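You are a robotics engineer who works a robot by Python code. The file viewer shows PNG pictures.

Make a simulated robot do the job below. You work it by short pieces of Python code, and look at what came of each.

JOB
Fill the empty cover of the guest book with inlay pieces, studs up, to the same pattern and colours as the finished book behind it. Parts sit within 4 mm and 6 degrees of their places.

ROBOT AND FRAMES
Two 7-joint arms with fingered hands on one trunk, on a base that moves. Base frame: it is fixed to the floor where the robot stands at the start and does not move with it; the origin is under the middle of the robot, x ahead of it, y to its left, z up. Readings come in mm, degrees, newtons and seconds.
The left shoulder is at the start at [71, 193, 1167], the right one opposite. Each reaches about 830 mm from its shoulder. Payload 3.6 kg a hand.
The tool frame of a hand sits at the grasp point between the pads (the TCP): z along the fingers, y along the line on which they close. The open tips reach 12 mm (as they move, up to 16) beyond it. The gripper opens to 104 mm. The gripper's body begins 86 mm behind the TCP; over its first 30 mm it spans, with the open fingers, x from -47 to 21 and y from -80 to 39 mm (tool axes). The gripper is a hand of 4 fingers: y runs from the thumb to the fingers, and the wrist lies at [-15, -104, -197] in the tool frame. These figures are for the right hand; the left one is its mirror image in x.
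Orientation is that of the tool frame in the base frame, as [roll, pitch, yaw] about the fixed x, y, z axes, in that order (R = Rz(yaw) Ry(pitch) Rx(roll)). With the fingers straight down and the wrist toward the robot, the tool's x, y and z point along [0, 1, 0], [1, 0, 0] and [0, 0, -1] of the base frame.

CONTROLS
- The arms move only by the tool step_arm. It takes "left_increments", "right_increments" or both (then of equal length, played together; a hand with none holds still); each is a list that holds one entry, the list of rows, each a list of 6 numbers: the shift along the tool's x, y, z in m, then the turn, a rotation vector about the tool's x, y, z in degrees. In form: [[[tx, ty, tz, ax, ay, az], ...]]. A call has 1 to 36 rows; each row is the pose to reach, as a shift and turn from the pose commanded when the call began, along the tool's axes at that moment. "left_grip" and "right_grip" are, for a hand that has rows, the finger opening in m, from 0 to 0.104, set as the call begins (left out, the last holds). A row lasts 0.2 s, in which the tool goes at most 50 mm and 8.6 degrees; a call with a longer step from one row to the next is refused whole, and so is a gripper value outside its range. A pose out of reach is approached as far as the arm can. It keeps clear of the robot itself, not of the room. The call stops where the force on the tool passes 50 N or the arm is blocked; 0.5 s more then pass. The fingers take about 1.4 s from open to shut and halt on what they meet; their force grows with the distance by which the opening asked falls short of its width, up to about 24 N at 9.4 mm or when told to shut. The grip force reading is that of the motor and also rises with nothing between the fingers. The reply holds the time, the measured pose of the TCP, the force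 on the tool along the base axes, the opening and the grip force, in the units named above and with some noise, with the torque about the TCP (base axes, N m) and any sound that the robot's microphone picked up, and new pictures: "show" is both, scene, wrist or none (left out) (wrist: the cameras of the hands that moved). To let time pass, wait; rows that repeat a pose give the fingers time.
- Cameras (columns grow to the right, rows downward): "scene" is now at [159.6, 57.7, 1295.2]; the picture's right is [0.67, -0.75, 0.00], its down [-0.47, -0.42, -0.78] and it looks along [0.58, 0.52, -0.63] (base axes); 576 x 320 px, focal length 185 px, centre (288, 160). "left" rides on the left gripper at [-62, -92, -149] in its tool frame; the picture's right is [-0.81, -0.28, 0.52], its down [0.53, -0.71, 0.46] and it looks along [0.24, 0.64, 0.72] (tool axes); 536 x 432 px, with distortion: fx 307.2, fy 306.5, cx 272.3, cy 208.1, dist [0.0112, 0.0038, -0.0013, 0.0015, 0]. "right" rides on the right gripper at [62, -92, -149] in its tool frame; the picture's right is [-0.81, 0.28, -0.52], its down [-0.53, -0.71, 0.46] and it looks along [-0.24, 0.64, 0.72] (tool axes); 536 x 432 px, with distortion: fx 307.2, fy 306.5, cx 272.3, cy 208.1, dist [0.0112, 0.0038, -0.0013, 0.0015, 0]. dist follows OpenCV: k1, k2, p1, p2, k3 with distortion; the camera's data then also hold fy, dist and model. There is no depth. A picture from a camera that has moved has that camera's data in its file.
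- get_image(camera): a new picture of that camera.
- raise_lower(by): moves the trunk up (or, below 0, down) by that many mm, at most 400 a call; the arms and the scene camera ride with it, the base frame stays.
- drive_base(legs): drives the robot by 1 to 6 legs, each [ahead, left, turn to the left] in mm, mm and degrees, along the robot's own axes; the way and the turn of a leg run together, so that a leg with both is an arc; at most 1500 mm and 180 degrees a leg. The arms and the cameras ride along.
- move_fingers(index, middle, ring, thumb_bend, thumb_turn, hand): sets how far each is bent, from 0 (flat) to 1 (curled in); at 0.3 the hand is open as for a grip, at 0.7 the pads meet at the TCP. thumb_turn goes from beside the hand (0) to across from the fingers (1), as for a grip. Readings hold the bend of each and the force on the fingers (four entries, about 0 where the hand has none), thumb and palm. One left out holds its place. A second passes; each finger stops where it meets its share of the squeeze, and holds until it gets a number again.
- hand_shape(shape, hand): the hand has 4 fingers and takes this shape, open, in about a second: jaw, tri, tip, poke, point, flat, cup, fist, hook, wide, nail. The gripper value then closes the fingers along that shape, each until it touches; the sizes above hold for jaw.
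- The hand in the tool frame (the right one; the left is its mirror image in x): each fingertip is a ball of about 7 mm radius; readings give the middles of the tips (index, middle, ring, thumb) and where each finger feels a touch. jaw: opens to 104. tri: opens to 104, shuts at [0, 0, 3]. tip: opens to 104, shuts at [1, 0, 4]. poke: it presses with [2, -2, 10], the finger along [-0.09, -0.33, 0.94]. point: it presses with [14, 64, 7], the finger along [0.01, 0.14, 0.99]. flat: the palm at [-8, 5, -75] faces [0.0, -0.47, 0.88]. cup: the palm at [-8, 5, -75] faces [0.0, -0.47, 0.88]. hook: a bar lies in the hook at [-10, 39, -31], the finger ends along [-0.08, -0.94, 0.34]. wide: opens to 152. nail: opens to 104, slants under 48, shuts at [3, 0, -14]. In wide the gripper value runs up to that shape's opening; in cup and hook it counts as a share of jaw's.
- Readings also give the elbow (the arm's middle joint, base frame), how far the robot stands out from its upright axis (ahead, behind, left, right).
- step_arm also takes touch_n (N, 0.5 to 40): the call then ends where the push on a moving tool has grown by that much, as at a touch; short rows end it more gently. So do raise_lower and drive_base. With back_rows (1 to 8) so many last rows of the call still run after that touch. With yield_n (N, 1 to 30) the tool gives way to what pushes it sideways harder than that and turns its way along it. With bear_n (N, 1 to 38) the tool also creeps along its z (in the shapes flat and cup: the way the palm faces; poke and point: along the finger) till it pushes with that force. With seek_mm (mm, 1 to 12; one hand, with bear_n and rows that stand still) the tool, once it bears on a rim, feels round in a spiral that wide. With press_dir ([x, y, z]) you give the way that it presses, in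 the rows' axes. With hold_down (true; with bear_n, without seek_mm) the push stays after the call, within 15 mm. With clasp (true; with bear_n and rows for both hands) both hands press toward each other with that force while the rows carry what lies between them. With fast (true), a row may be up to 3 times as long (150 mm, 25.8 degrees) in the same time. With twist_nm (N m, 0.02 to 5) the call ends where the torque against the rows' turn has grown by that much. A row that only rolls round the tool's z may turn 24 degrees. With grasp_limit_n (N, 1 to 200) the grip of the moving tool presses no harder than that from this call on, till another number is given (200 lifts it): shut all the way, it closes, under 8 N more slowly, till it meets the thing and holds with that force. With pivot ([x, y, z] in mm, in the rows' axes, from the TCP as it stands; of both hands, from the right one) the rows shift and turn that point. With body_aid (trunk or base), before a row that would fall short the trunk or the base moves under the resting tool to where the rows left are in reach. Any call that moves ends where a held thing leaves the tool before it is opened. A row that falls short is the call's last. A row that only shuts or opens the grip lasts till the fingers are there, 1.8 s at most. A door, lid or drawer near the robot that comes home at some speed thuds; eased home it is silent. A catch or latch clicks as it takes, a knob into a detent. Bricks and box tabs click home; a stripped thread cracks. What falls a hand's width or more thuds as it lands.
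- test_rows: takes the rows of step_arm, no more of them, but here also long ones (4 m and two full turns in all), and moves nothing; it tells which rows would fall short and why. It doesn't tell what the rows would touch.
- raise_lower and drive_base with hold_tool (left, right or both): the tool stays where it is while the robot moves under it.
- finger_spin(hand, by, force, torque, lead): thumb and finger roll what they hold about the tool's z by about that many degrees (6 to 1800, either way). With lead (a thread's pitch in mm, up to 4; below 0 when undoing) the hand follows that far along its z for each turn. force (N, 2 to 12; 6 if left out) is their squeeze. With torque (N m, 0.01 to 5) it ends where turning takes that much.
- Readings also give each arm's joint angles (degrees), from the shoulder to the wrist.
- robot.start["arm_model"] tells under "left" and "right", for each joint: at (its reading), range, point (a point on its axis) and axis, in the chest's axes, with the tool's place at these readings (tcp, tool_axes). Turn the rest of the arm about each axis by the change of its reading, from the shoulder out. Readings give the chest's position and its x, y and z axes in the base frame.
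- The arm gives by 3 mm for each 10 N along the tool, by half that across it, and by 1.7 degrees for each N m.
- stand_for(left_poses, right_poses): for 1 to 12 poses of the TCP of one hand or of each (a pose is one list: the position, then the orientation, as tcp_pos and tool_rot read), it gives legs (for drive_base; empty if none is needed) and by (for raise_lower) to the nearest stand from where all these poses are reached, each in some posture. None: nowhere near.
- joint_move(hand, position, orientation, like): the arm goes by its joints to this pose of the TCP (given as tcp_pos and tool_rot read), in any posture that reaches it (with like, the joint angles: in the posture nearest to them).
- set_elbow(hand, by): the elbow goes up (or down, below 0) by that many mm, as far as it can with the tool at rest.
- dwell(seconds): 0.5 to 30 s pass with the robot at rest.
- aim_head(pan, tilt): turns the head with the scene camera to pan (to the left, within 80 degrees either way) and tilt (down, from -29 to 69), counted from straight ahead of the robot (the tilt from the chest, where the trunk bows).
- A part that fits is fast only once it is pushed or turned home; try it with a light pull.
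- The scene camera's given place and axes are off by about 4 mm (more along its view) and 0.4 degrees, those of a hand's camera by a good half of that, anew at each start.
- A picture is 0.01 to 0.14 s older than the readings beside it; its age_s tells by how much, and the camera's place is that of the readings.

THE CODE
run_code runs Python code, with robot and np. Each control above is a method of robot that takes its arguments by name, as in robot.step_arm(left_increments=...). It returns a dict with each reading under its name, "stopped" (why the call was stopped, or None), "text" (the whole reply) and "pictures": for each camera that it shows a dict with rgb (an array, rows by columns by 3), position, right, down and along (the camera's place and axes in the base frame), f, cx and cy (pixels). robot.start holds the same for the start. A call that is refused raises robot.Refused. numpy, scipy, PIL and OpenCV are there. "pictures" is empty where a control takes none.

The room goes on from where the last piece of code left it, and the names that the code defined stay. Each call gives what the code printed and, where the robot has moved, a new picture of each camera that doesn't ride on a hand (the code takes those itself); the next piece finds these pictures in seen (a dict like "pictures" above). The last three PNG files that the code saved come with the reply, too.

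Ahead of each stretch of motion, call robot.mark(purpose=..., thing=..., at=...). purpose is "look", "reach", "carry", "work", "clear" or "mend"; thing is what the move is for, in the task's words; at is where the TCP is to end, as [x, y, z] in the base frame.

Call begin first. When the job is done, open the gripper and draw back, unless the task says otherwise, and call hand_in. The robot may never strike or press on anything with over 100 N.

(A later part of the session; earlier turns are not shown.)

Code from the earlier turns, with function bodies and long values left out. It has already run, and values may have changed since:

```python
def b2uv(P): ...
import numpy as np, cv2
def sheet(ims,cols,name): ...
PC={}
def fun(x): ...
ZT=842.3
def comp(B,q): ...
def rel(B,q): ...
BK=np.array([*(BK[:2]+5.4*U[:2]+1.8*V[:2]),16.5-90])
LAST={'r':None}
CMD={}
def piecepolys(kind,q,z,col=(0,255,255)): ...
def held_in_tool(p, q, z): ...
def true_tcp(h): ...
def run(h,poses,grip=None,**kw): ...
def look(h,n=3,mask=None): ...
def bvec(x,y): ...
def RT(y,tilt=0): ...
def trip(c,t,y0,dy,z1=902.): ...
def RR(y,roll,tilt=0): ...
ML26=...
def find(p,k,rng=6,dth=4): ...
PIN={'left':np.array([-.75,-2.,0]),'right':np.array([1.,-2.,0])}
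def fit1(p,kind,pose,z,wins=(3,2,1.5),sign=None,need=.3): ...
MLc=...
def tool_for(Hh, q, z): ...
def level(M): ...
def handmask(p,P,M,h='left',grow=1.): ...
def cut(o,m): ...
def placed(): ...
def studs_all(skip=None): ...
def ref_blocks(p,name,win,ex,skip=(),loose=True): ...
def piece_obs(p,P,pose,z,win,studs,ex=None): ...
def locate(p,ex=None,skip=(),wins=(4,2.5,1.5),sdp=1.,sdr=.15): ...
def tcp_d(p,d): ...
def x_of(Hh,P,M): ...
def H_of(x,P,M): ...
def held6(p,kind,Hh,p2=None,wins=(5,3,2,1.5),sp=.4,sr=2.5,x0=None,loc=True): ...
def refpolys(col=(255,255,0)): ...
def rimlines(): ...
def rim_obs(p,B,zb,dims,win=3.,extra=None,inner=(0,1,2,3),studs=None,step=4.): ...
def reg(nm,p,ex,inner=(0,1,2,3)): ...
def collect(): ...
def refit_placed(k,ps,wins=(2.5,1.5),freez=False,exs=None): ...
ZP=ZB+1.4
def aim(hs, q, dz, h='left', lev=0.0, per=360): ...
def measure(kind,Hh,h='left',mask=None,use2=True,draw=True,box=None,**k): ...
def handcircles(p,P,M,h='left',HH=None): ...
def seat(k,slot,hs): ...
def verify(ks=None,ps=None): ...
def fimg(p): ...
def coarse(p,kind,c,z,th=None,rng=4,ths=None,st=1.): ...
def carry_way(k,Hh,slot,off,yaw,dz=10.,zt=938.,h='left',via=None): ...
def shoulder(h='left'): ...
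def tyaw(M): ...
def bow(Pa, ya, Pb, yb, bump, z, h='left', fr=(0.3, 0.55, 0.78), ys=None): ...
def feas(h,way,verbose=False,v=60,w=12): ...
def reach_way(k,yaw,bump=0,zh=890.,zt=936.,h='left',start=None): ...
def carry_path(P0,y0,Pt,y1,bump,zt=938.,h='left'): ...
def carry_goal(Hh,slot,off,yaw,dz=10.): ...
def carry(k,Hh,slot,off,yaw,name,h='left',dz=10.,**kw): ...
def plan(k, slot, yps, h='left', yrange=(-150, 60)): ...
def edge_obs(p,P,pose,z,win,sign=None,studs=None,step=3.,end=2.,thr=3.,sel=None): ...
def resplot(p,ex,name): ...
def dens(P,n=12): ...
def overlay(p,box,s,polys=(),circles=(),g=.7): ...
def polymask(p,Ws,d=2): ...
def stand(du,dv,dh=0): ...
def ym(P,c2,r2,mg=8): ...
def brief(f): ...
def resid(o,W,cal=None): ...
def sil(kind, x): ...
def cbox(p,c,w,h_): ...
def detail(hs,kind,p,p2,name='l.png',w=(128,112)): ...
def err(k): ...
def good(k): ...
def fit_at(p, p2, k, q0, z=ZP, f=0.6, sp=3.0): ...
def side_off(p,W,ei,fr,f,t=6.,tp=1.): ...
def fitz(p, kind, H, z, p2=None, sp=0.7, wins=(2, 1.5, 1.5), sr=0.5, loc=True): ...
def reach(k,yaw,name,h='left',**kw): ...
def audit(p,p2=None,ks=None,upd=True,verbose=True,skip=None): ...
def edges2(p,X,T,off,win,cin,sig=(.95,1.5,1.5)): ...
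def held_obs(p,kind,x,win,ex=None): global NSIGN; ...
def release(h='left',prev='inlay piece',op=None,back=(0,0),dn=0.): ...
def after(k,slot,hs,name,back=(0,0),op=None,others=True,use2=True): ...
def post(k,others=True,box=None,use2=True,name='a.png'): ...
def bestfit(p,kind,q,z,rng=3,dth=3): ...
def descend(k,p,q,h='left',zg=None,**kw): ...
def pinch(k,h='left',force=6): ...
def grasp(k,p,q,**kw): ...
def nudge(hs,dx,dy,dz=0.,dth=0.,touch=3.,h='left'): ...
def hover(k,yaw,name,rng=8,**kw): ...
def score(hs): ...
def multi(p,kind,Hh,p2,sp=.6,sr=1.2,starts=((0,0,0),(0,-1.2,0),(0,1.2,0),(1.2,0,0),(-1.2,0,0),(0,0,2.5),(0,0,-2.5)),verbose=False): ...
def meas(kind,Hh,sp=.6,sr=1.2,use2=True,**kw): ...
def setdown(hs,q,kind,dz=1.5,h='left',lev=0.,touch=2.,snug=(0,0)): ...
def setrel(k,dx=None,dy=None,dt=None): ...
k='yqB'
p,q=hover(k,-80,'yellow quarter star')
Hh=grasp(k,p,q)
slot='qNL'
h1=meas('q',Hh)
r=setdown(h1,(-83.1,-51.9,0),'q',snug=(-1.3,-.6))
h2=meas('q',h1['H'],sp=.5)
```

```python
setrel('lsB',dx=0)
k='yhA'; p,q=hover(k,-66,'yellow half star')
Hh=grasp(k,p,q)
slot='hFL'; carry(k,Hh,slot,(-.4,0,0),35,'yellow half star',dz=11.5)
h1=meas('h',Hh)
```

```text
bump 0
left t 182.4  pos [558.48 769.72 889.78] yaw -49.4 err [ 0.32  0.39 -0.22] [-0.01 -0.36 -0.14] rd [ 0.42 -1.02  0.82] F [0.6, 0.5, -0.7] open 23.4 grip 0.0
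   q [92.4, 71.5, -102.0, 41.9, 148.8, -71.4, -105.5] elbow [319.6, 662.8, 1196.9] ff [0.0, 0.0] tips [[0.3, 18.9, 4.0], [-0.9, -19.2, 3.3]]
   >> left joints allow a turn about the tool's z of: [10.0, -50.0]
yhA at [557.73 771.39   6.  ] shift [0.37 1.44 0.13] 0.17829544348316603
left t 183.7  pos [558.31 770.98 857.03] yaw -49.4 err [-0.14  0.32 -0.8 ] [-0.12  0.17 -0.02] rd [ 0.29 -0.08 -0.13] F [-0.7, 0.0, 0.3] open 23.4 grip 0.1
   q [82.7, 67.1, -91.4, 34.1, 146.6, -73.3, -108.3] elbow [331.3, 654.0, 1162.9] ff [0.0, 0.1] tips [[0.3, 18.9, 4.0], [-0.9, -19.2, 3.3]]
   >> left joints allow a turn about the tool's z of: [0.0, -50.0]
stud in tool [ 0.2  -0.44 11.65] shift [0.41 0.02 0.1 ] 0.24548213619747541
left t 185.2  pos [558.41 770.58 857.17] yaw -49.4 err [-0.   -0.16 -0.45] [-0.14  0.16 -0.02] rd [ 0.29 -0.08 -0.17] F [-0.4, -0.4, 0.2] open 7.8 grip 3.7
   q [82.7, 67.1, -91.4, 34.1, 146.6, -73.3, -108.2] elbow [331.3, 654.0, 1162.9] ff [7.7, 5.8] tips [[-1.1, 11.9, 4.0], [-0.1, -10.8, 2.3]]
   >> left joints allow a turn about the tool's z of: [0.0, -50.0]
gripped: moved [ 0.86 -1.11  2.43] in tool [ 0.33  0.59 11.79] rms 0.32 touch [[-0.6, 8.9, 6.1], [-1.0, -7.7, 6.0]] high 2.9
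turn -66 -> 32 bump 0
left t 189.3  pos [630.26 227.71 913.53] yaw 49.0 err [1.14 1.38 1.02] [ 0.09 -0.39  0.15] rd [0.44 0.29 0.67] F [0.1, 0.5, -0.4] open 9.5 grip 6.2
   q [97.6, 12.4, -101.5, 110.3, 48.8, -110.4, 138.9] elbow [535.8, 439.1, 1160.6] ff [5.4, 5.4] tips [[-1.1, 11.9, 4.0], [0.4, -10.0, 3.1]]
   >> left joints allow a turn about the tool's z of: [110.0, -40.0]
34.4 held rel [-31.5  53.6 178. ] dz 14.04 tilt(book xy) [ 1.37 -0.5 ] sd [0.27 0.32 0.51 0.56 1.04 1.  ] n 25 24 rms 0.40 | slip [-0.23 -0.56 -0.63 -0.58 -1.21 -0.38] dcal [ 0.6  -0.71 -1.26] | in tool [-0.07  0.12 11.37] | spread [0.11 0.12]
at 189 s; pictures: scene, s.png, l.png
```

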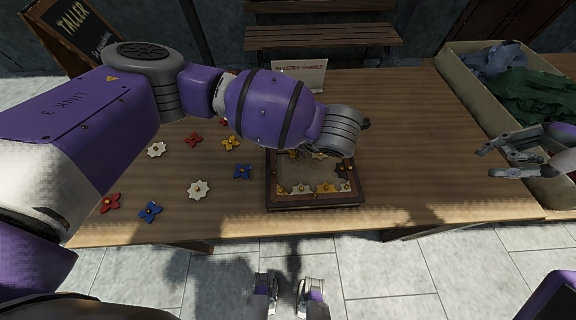

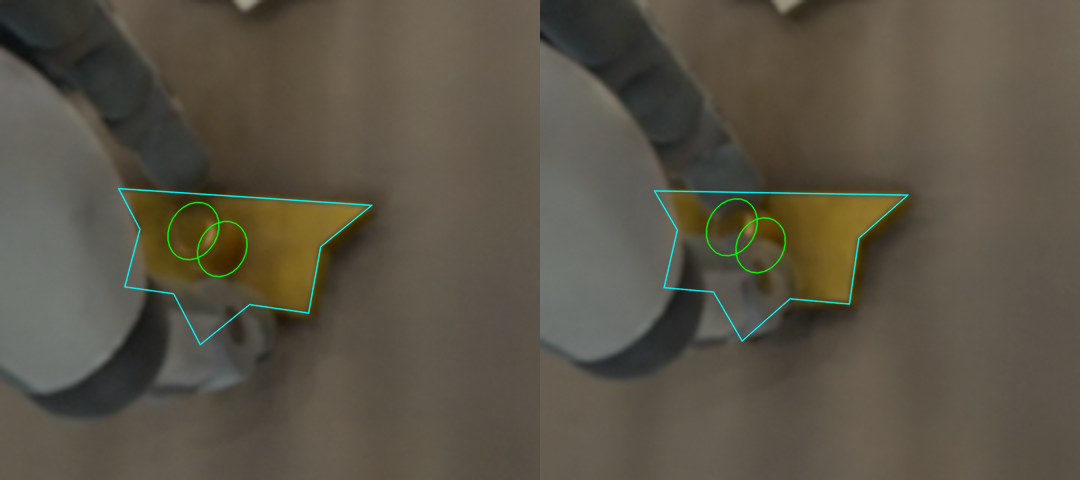

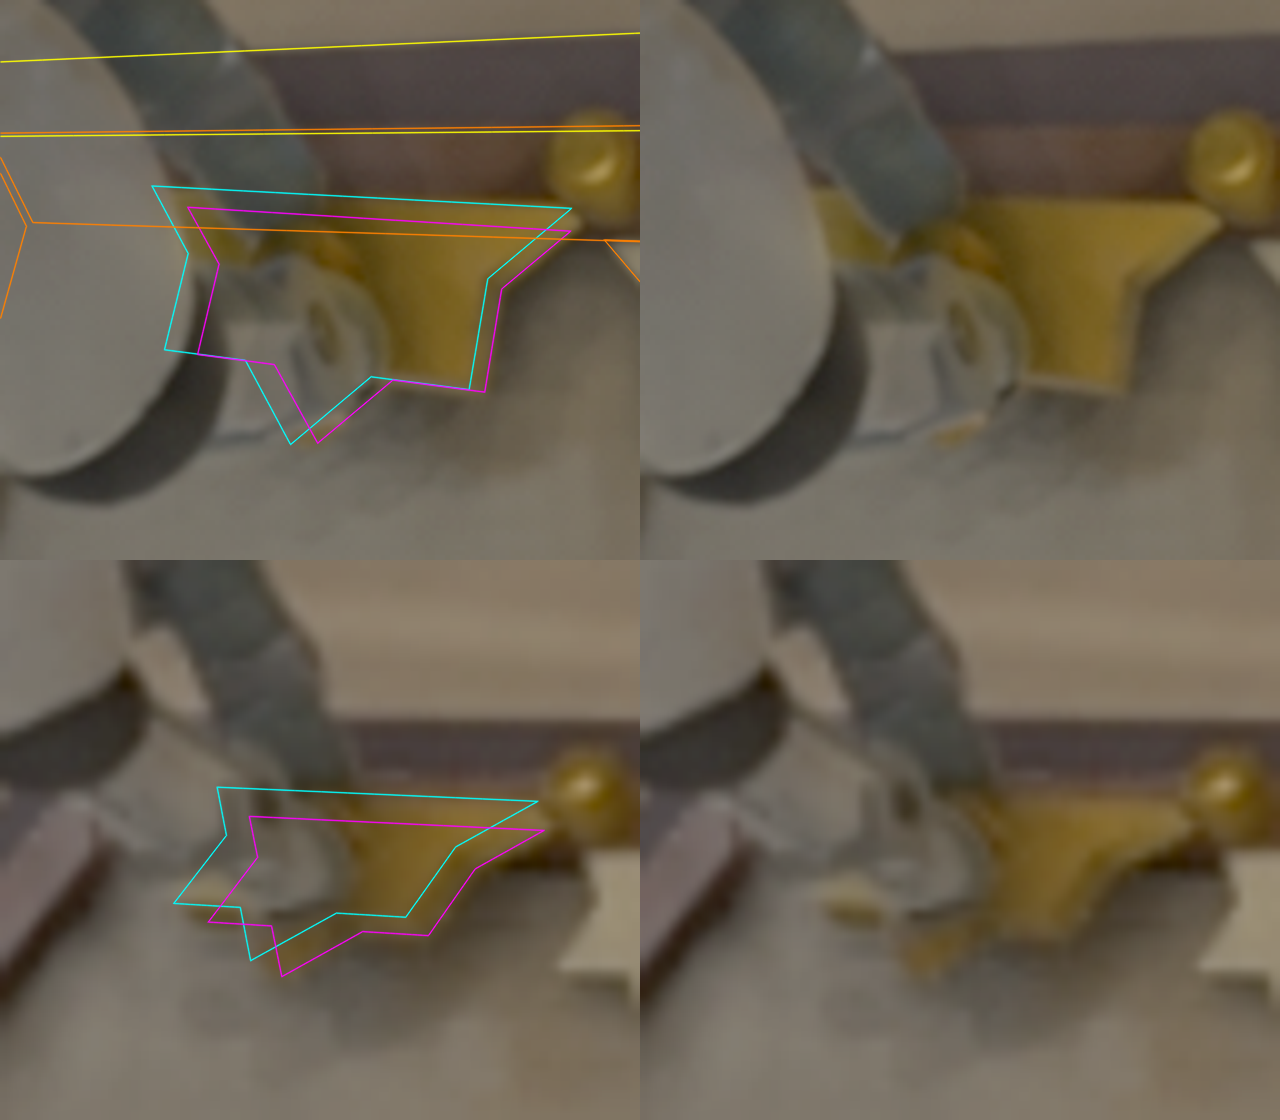

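```python
r=setdown(h1,(-32.4,52.1,180),'h',snug=(0,.7),dz=2.1); print(r['stopped'],r.get('left_touch'))
h2=meas('h',h1['H'],sp=.5)
```

```text
left t 190.9  pos [630.54 226.79 901.71] yaw 51.0 err [ 1.75 -0.99  0.53] [-0.1 -0.1  0. ] rd [ 0.86  0.51 -0.11] F [0.2, -1.0, -0.1] open 9.5 grip 6.0
   q [98.8, 11.2, -104.7, 108.8, 50.6, -108.2, 142.6] elbow [537.5, 439.2, 1164.3] ff [5.6, 6.0] tips [[-1.1, 11.9, 4.0], [0.4, -10.0, 3.1]]
   >> left joints allow a turn about the tool's z of: [120.0, -40.0]
None [[0.0, 7.2, 3.6], None, None, [-0.1, -4.8, 3.3]]
34.6 held rel [ -33.07   52.06 -179.17] dz 1.22 tilt(book xy) [1.17 0.33] sd [0.26 0.3  0.47 0.58 1.06 1.  ] n 24 20 rms 0.29 | slip [-0.62  0.47  0.72 -0.38  0.74 -0.9 ] dcal [-0.8   0.91 -0.76] | in tool [ 0.61  0.64 12.08] | spread [0.14 0.13]
at 191 s; pictures: scene, l.png
```

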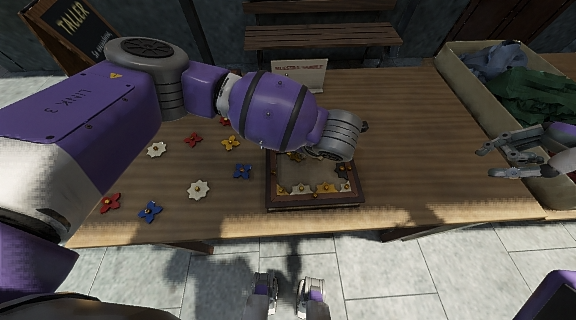

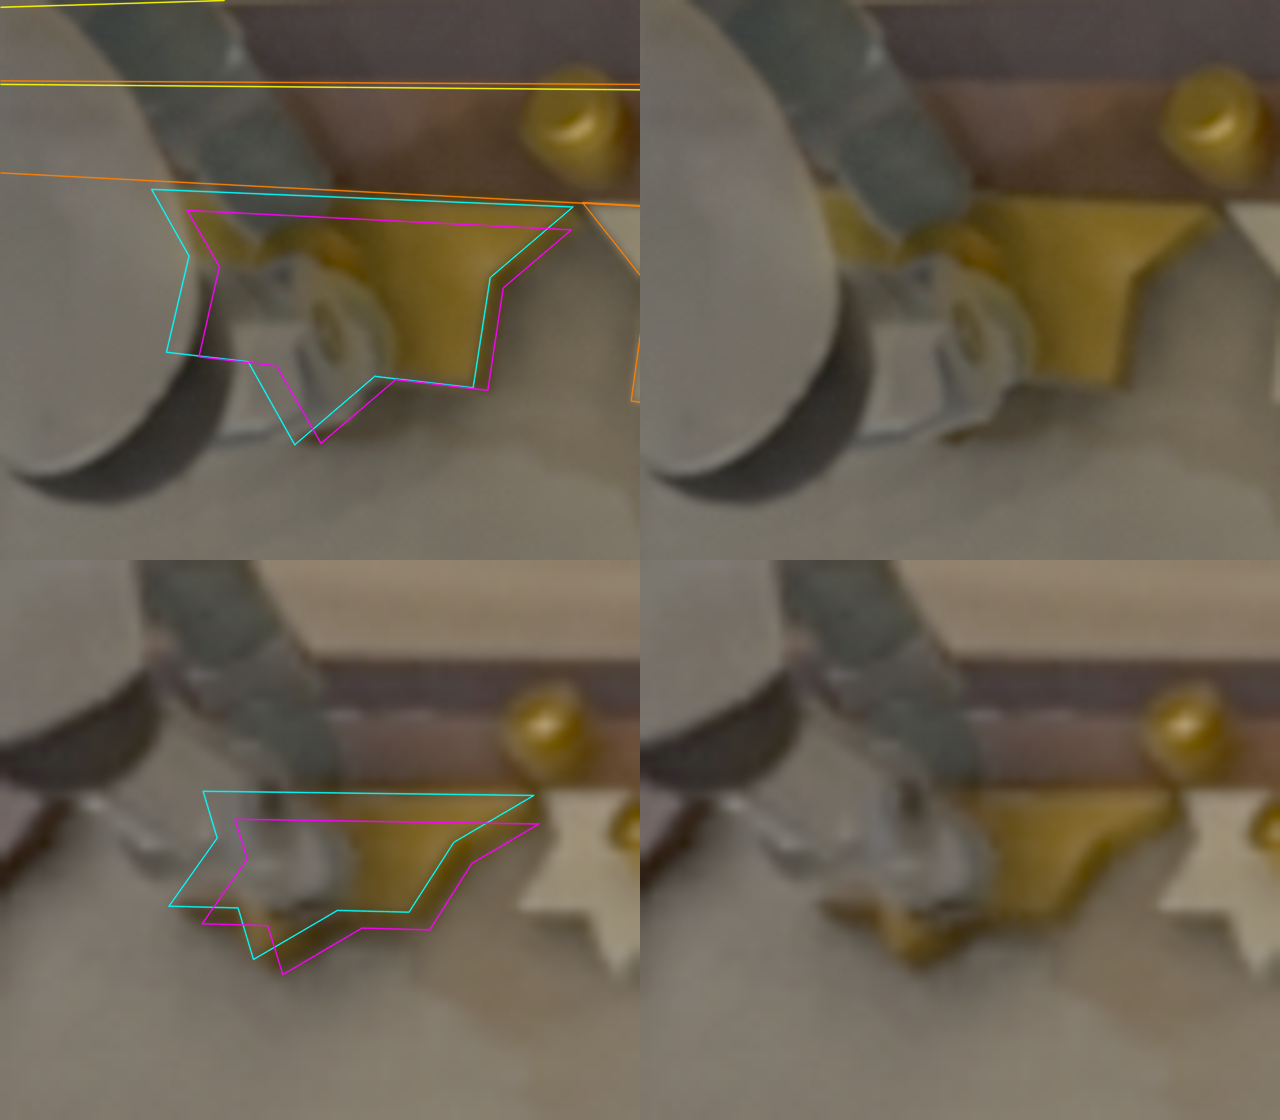

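```python
r=nudge(h2,.8,.8,.4,-.6)
def after(k,slot,hs,name,back=(0,0),op=None,others=True,use2=True):
    dn=float(np.clip(hs['c'][2]-ZP-.7,0,1.)); seat(k,slot,hs); release(prev=name,back=back,op=op,dn=dn)
    return post(k,others,None,use2)
pa,pb=after(k,slot,h2,'yellow half star')
for j in ('gcA','gcB','rcA','rcB','bcA','bcB','wsA','wsB'): print(j,b2uv(np.r_[PC[j]['pose'][:2],0]).round(),round((rel(BK,PC[j]['pose'])[2]+45)%90-45))
plan('gcA','cFM',[0,15,35]); plan('gcB','cNM',[-30,0,20]); plan('bcA','cFR',[-60,-30,0]); plan('rcA','cNR',[-60,-30,0,20]); plan('wsA','sR',[-60,-30])
```

```text
left t 191.5  pos [630.15 225.98 902.09] yaw 50.4 err [-0.06 -1.02  0.38] [-0.   -0.05  0.04] rd [ 0.35 -0.38  0.01] F [0.3, -0.4, 0.1] open 9.5 grip 6.7
   q [98.9, 11.2, -104.7, 108.6, 50.5, -107.9, 142.0] elbow [536.6, 435.2, 1163.3] ff [5.5, 5.9] tips [[-1.1, 11.9, 4.0], [0.4, -10.0, 3.1]]
   >> left joints allow a turn about the tool's z of: [110.0, -40.0]
left t 193.4  pos [630.41 226.69 923.34] yaw 50.4 err [ 0.22 -0.05  0.53] [-0.03 -0.11  0.08] rd [ 0.79 -0.39  0.16] F [-0.3, 0.1, -0.3] open 18.7 grip 0.1
   q [100.4, 11.7, -102.5, 110.5, 52.3, -110.0, 141.6] elbow [540.2, 436.9, 1175.4] ff [0.0, 0.1] tips [[-1.3, 16.4, 3.7], [0.0, -15.2, 3.5]]
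   >> left joints allow a turn about the tool's z of: [110.0, -40.0]
coarse shift [0. 0. 0.]
   hFL err [-0.24  0.95  0.01] sd [0.12 0.14 0.37] dz 0.1 [27, 41] moved [ 0.1   0.19 -0.22]
   stripF err [-0.16  0.74  0.05] sd [0.28 0.92 0.05] dz 0.6 [103, 105] moved [-0.66 -0.01 -0.  ]
gcA [917. 567.] -36
gcB [828. 108.] -15
rcA [567. 568.] -26
rcB [776. 388.] 4
bcA [537. 451.] 13
bcB [650. 213.] 36
wsA [594. 334.] 3
wsB [740. 496.] -12
gcA pick 0 bump 0 -> cFM [(-54, 0), (36, 0)]
gcA pick 15 bump 0 -> cFM [(-39, 0), (51, 0)]
gcA pick 35 bump 0 -> cFM [(-19, 0)]
gcB pick -30 bump 0 -> cNM [(-105, 0), (-15, 0)]
gcB pick 0 bump 0 -> cNM [(-75, 0), (15, 0)]
gcB pick 20 bump 0 -> cNM [(-55, 0), (35, 0)]
bcA pick -60 bump 90 -> cFR [(-73, 0), (17, 90)]
bcA pick -30 bump 90 -> cFR [(-43, 90), (47, 140)]
bcA pick 0 no
rcA pick -60 bump 45 -> cNR [(-124, 0), (-34, 45)]
rcA pick -30 bump 45 -> cNR [(-94, 0), (-4, 90)]
rcA pick 0 bump 45 -> cNR [(-64, 90), (26, 90)]
rcA pick 20 bump 45 -> cNR [(-44, 90), (46, 90)]
wsA pick -60 bump 45 -> sR [(-108, 0), (-63, 0), (-18, 45), (27, 45)]
wsA pick -30 bump 90 -> sR [(-123, 0), (-78, 90), (-33, None), (12, None), (57, None)]
at 193 s; pictures: scene, a.png
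```

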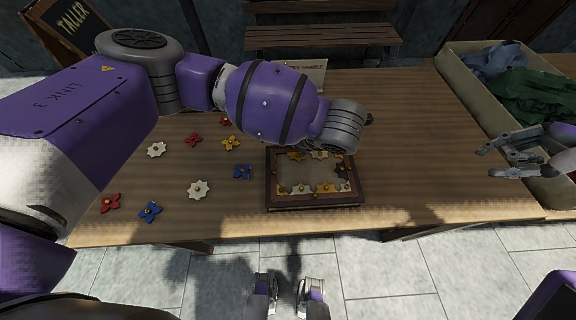

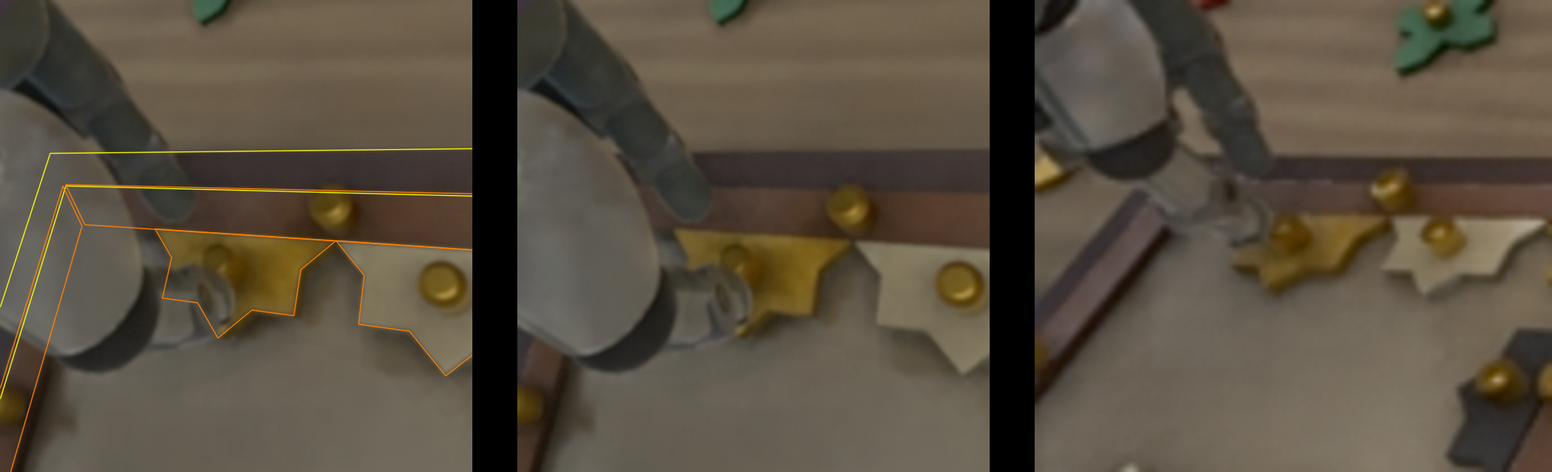

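```python
setrel('lsA',dx=.3)
k='gcB'; p,q=hover(k,0,'green cross')
Hh=grasp(k,p,q)
slot='cFM'; carry(k,Hh,slot,(-.4,.4,0),15,'green cross',dz=11)
h1=meas('c',Hh)
```

```text
bump 0
left t 195.4  pos [767.52 333.43 889.66] yaw 16.6 err [ 0.31  0.47 -0.34] [ 0.14  0.02 -0.08] rd [ 0.38 -0.43  0.34] F [-0.7, 0.5, 0.1] open 23.6 grip 0.1
   q [105.6, 29.5, -110.7, 94.5, 42.3, -63.7, 93.3] elbow [506.1, 528.4, 1204.0] ff [0.0, 0.1] tips [[-0.3, 18.0, 4.2], [0.0, -20.1, 3.1]]
   >> left joints allow a turn about the tool's z of: [40.0, -100.0]
gcB at [766.19 332.76   2.06] shift [-0.12  0.28  0.04] 0.13464934557607078
left t 196.4  pos [767.01 333.7  857.93] yaw 16.8 err [0.01 0.6  0.09] [-0.34 -0.02  0.14] rd [-0.01 -0.3   0.07] F [-0.1, 0.2, 0.5] open 23.7 grip 0.1
   q [102.7, 28.2, -112.5, 91.7, 39.3, -60.8, 95.8] elbow [505.7, 524.0, 1187.3] ff [0.4, 0.2] tips [[-0.3, 18.0, 4.2], [0.0, -20.1, 3.1]]
   >> left joints allow a turn about the tool's z of: [50.0, -100.0]
stud in tool [ 0.35  0.03 12.55] shift [0.75 1.22 0.21] 0.21786824431183377
left t 197.1  pos [767.09 334.02 858.28] yaw 16.8 err [0.09 0.77 0.41] [-0.22 -0.09  0.12] rd [ 0.01 -0.32  0.02] F [0.0, 0.6, 2.4] open 10.8 grip 0.0
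   q [102.8, 28.3, -112.5, 91.7, 39.2, -60.8, 95.8] elbow [505.7, 524.0, 1187.3] ff [2.1, 0.7] tips [[0.2, 13.0, 4.2], [0.0, -13.0, 2.9]]
   >> left joints allow a turn about the tool's z of: [50.0, -100.0]
gripped: moved [ 0.03 -0.3  -0.11] in tool [-0.22 -0.22 12.9 ] rms 0.36 touch [[-3.2, 14.9, 13.2], [-0.4, -7.4, 4.0]] high 5.0
turn 0 -> 15 bump 0
left t 199.3  pos [618.63 189.86 913.35] yaw 31.5 err [-1.01 -1.18  0.79] [-0.25  0.19  0.03] rd [ 0.67  0.14 -0.25] F [-0.4, 0.4, 0.0] open 8.0 grip 6.1
   q [102.3, 9.5, -107.2, 114.4, 46.7, -101.7, 131.7] elbow [543.6, 426.9, 1185.0] ff [5.4, 5.3] tips [[-1.2, 10.9, 4.2], [0.4, -11.2, 2.8]]
   >> left joints allow a turn about the tool's z of: [100.0, -50.0]
49.7 held rel [ 0.63 31.57 91.28] dz 10.44 tilt(book xy) [0.69 0.21] sd [0.18 0.25 0.38 0.34 0.85 0.66] n 32 37 rms 0.53 | slip [-0.    0.29  0.73 -1.06 -0.29 -1.35] dcal [ 0.66 -0.04  0.45] | in tool [-0.26  0.22 13.28] | spread [0.15 0.08]
at 199 s; pictures: scene, s.png, l.png
```

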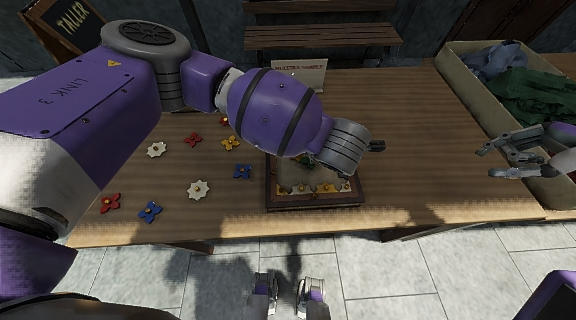

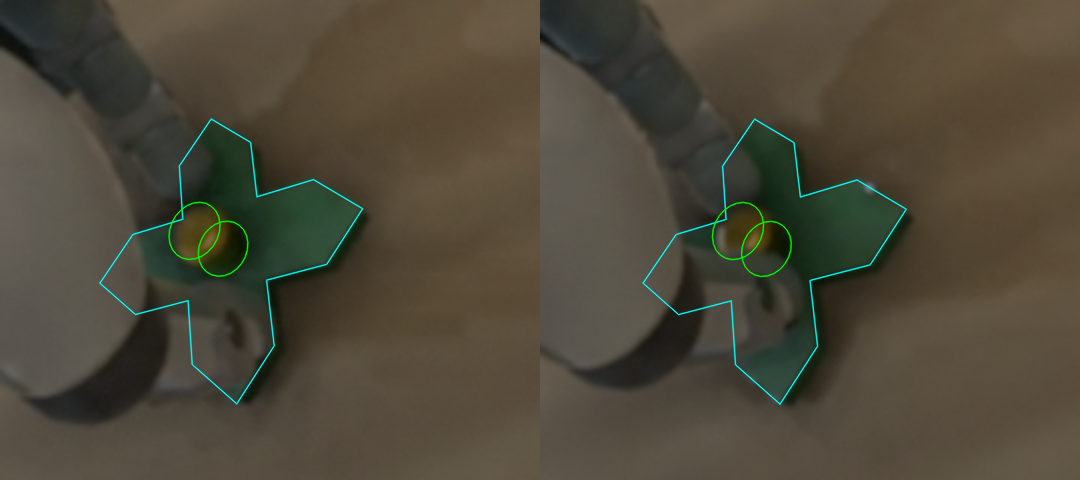

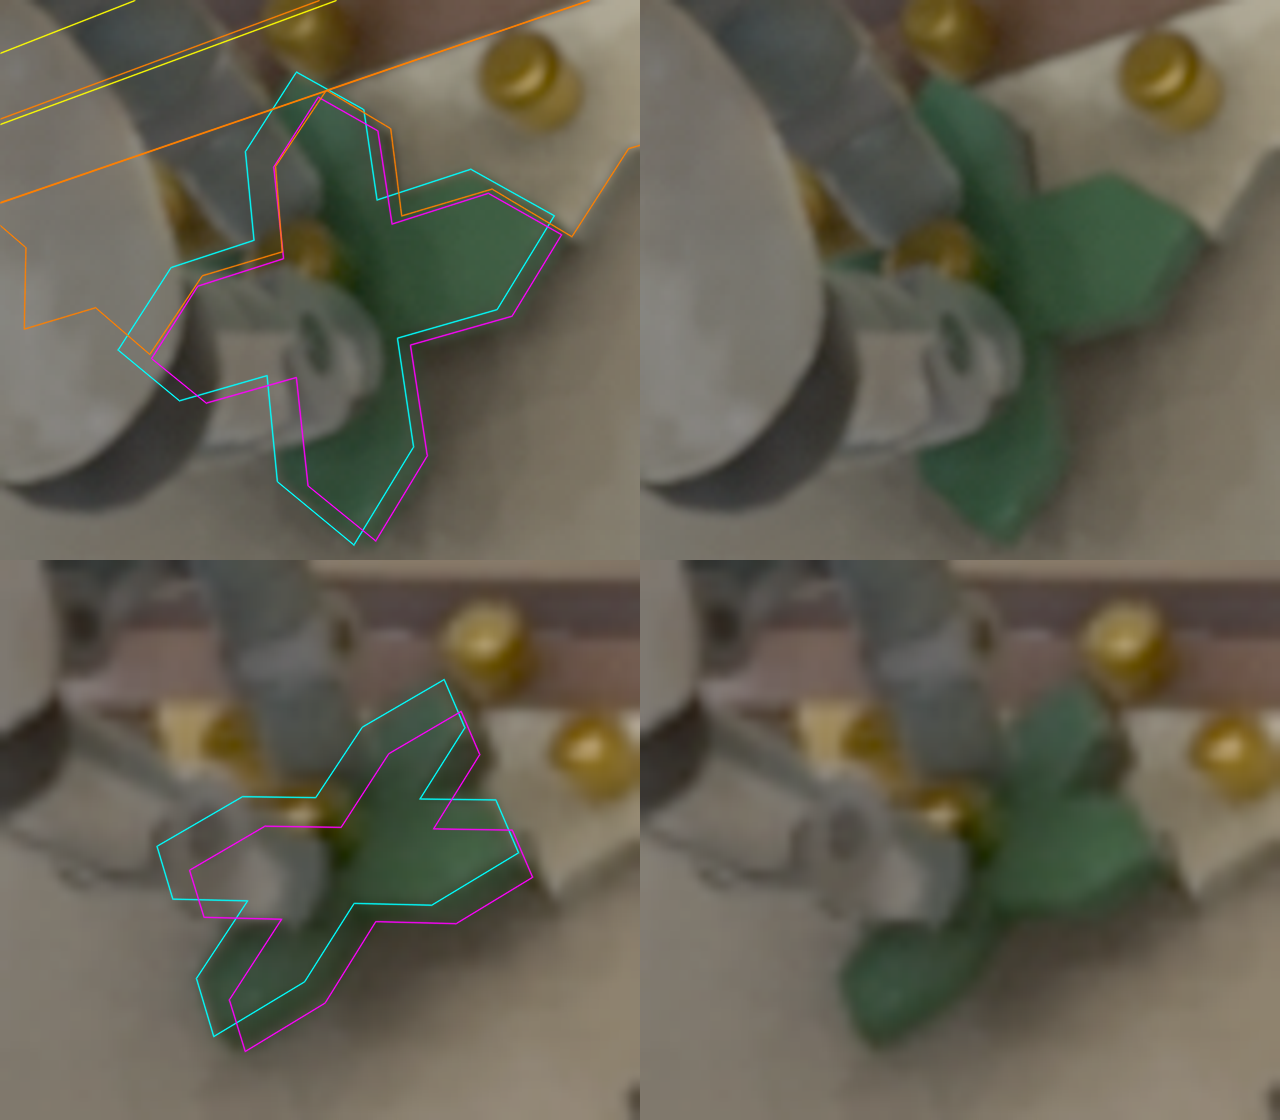

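```python
r=setdown(h1,(-.4,32.3,0),'c',snug=(0,.5),dz=1.6); print(r['stopped'],r.get('left_touch'))
h2=meas('c',h1['H'],sp=.5)
```

```text
left t 200.9  pos [620.48 191.18 903.85] yaw 30.4 err [ 0.56 -0.49 -0.04] [-0.11 -0.01  0.21] rd [-0.08 -0.08 -0.35] F [-0.2, 0.0, -0.1] open 8.0 grip 6.0
   q [102.7, 9.6, -108.9, 113.9, 46.0, -99.6, 131.5] elbow [543.0, 430.9, 1180.3] ff [4.9, 5.7] tips [[-1.2, 10.9, 4.2], [0.4, -11.2, 2.8]]
   >> left joints allow a turn about the tool's z of: [100.0, -60.0]
None [[-0.1, 5.7, 3.2], None, None, [0.6, -6.0, 4.4]]
65.1 held rel [ 0.25 33.21 90.06] dz 1.44 tilt(book xy) [0.28 0.1 ] sd [0.16 0.22 0.35 0.33 0.81 0.63] n 35 37 rms 0.19 | slip [-0.27  0.68 -0.05  0.46  0.03  0.15] dcal [ 0.43 -0.35  0.17] | in tool [-0.53 -0.37 13.23] | spread [0.07 0.07]
at 201 s; pictures: scene, l.png
```

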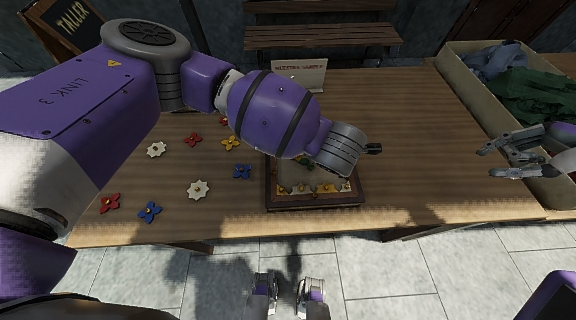

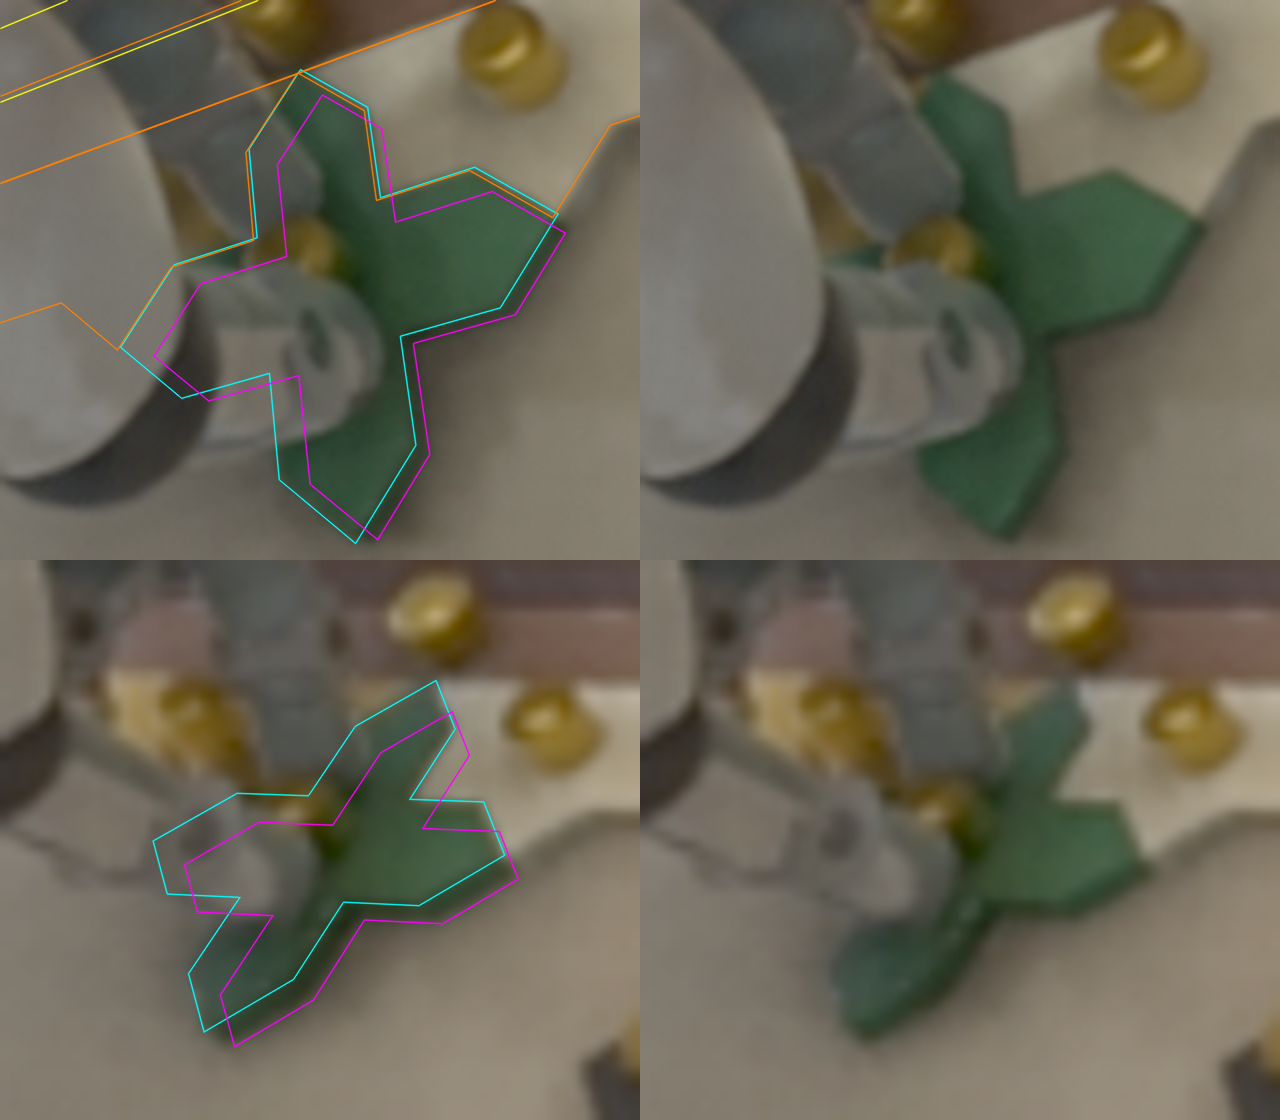

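```python
def pinch(k,h='left',force=6):
    d=PC[k]; q=d['pose']; p1=look(h,3,ML26); q1,rms=bestfit(p1,d['kind'],q,ZT)
    off=held_in_tool(p1,q1,ZT)[0] if q1 is not None else None; print('stud in tool',off,'shift',None if q1 is None else q1-q,rms)
    if off is None or abs(off[0]-PIN[h][0])>2 or abs(off[1]-PIN[h][1])>3.5 or abs(off[2]-12.3)>2:
        overlay(p1,(200,180,440,360),5,piecepolys(d['kind'],q if q1 is None else q1,ZT)).save('l.png'); raise RuntimeError('stud not between the tips')
    up=.9 if d.get('ff',np.zeros(1)).max()>.33 else 0.
    run(h,[(CMD[h][0]+[0,0,up],CMD[h][1])]*(2 if up else 1),grip=0,grasp_limit_n=force); r=LAST['r']
    if np.sort(r[h+'_finger forces'])[-2]<3.2: run(h,[(CMD[h][0]+[0,0,.8],CMD[h][1])]*2); r=LAST['r']   # tips rest on the plate: ease up so that they can shut
    tt=r.get(h+'_touch')
    p2=look(h,4,MLc); d['pose']=q1; q2,rms=bestfit(p2,d['kind'],q1,ZT,dth=6)
    bx=(210,190,390,350)
    sheet([overlay(p1,bx,3,piecepolys(d['kind'],q1,ZT)),overlay(p2,bx,3,piecepolys(d['kind'],q1 if q2 is None else q2,ZT))],2,'s.png')
    if q2 is None or not 3.5<r[h+'_opening']<14 or tt is None or tt[0] is None or tt[3] is None: raise RuntimeError('grip doubtful')
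    Hh=held_in_tool(p2,q2,ZT); d['held']=True; tips=np.array(r[h+'_fingertips']); hi=(tt[0][2]-tips[0,2]+tt[3][2]-tips[3,2])/2
    print('gripped: moved',q2-q1,'in tool',Hh[0],'rms %.2f'%rms,'touch',[tt[i] for i in (0,3)],'high %.1f'%hi)
    d['Hh']=(np.r_[Hh[0][:2],.5*(Hh[0][2]+12.2)],Hh[1])
    if 1.3<hi<2.8 and Hh[0][2]>12.8 and min(abs(tt[0][1]-tips[0,1]),abs(tt[3][1]-tips[3,1]))>4.2: raise RuntimeError('pinch may be on the top edge of the stud')
    return d['Hh']
pa,pb=after(k,slot,h2,'green cross'); assert good(k)
k='gcA'; p,q=hover(k,10,'green cross')
```

```text
left t 203.1  pos [620.19 190.53 924.03] yaw 30.4 err [ 0.13 -1.02 -0.85] [-0.18 -0.04  0.17] rd [ 0.41 -0.73  0.37] F [0.0, -0.7, -1.1] open 15.0 grip 0.0
   q [104.2, 10.2, -106.5, 115.6, 48.1, -101.4, 130.7] elbow [545.0, 433.4, 1191.6] ff [0.0, 0.1] tips [[-0.3, 15.3, 3.2], [0.2, -16.5, 3.0]]
   >> left joints allow a turn about the tool's z of: [100.0, -50.0]
coarse shift [-0.29 -0.96  0.  ]
   cFM err [0.5  1.16 0.46] sd [0.09 0.08 0.22] dz -0.4 [39, 54] moved [ 0.24 -0.12  0.39]
   stripF err [0.07 0.9  0.04] sd [0.09 0.19 0.09] dz 0.8 [79, 91] moved [-0.23  0.15 -0.02]
   hFR err [ 0.09  1.07 -0.03] sd [0.06 0.08 0.18] dz -0.1 [51, 50] moved [0.64 0.13 0.08]
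bump 0
left t 207.0  pos [726.6  797.68 891.51] yaw 27.0 err [ 0.95 -0.38  1.51] [0.12 0.06 0.26] rd [ 0.3  -1.08  0.29] F [0.7, 0.5, -0.7] open 21.9 grip 0.1
   q [99.6, 57.4, -107.4, 44.7, 100.5, -30.2, 7.4] elbow [390.6, 631.4, 1194.8] ff [0.1, 0.0] tips [[-1.0, 19.3, 4.6], [-0.4, -21.3, 2.7]]
   >> left joints allow a turn about the tool's z of: [0.0, 0.0]
gcA at [724.86 797.75  71.18] shift [ 0.01  0.32 -0.09] 0.15542264720164256
at 207 s; pictures: scene, a.png, l.png
```

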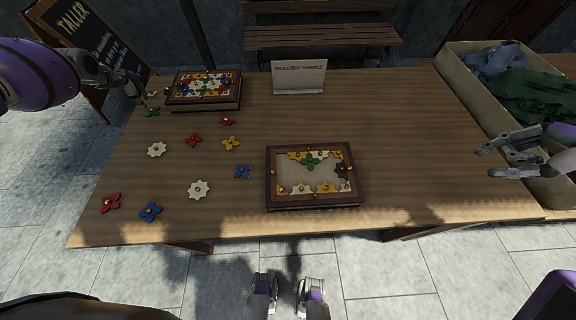

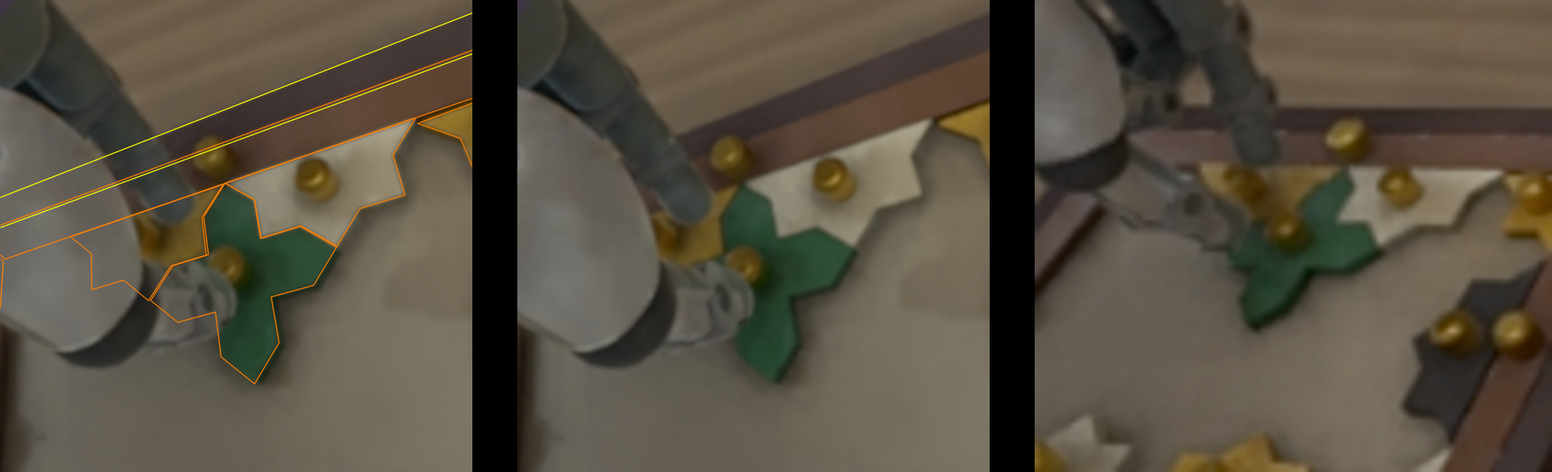

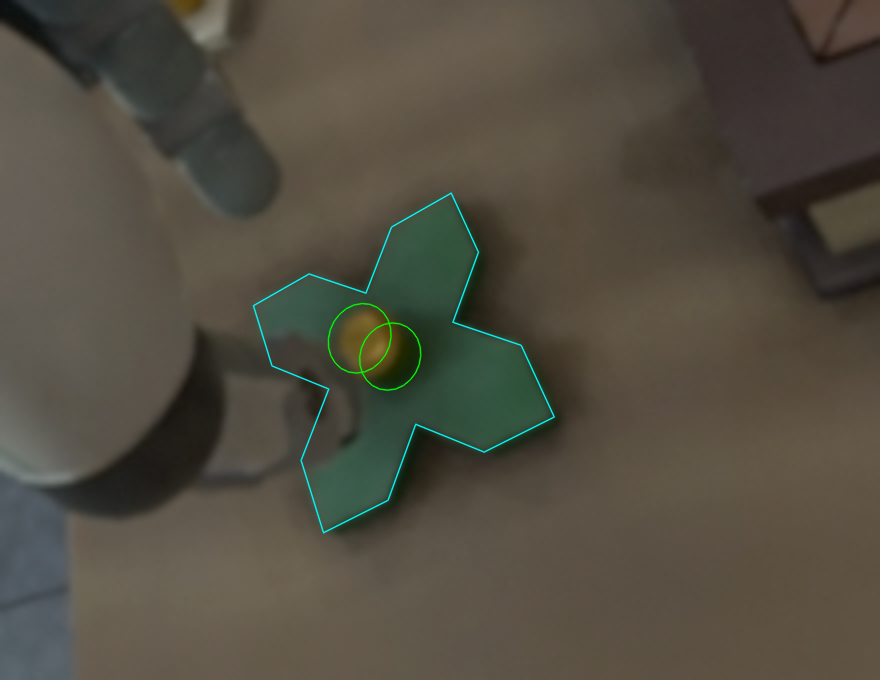

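```python
P_gcA=p
Hh=grasp(k,p,q)
slot='cNM'; carry(k,Hh,slot,(-.4,.3,0),-44,'green cross',dz=11.5)
h1=meas('c',Hh)
for j in placed(): print(PC[j]['slot'],err(j))
```

```text
left t 208.2  pos [725.45 799.06 857.25] yaw 26.5 err [ 0.05  0.57 -0.37] [ 0.17  0.05 -0.35] rd [0.35 0.04 0.05] F [-0.1, 0.0, 0.5] open 21.9 grip 0.1
   q [92.6, 53.6, -102.4, 37.1, 106.0, -28.1, -0.5] elbow [401.9, 620.2, 1169.5] ff [0.1, 0.0] tips [[-1.0, 19.3, 4.6], [-0.4, -21.3, 2.7]]
   >> left joints allow a turn about the tool's z of: [0.0, 0.0]
stud in tool [-0.41 -1.62 11.87] shift [-0.69  0.26 -0.03] 0.26923601813387465
left t 209.3  pos [725.25 799.54 857.51] yaw 26.5 err [-0.16  0.9  -0.01] [ 0.18  0.06 -0.23] rd [ 0.35  0.06 -0.01] F [-0.2, 1.0, 1.0] open 9.4 grip 3.8
   q [92.7, 53.7, -102.5, 37.2, 105.9, -28.1, -0.4] elbow [401.7, 620.9, 1170.4] ff [7.1, 5.1] tips [[-1.1, 11.1, 3.7], [-0.4, -10.6, 2.7]]
   >> left joints allow a turn about the tool's z of: [0.0, 0.0]
gripped: moved [ 1.84 -0.38 -0.84] in tool [-2.1  -0.18 12.13] rms 0.33 touch [[-2.5, 7.7, 6.4], [-0.8, -7.1, 3.5]] high 1.8
turn 10 -> -44 bump 0
left t 213.8  pos [559.56 174.25 912.96] yaw -26.8 err [0.1  0.32 0.28] [-0.26  0.04  0.19] rd [ 0.44 -1.05  0.14] F [0.3, -0.8, -0.3] open 8.4 grip 5.7
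   q [103.2, 25.7, -112.3, 133.2, 28.4, -71.3, 87.7] elbow [513.7, 509.3, 1188.5] ff [5.2, 5.4] tips [[-1.0, 10.7, 3.7], [-0.6, -11.2, 2.8]]
   >> left joints allow a turn about the tool's z of: [60.0, -90.0]
41.2 held rel [  1.35 -32.3   91.16] dz 11.93 tilt(book xy) [-1.46 -0.5 ] sd [0.2  0.16 0.29 0.43 0.7  0.56] n 30 29 rms 0.47 | slip [-1.1   0.42  0.18  0.8  -1.02 -1.04] dcal [ 0.69 -0.79 -0.13] | in tool [-3.34  0.12 12.34] | spread [0.08 0.14]
qNR [ 0.65 -0.67 -0.05]
hR [ 0.22 -0.9   0.3 ]
hNR [-0.15 -0.55 -0.07]
stripF [0.07 0.9  0.04]
cFM [0.5  1.16 0.46]
stripL [-0.54  0.14 -0.02]
hFL [-0.24  0.95  0.01]
stripN [ 0.   -0.25  0.04]
qNL [-0.27  0.63 -0.98]
stripR [ 0.74 -0.2  -0.04]
hNL [-0.65  0.16  1.23]
qFR [ 0.16 -0.25  1.91]
hFR [ 0.09  1.07 -0.03]
at 214 s; pictures: scene, s.png, l.png
```

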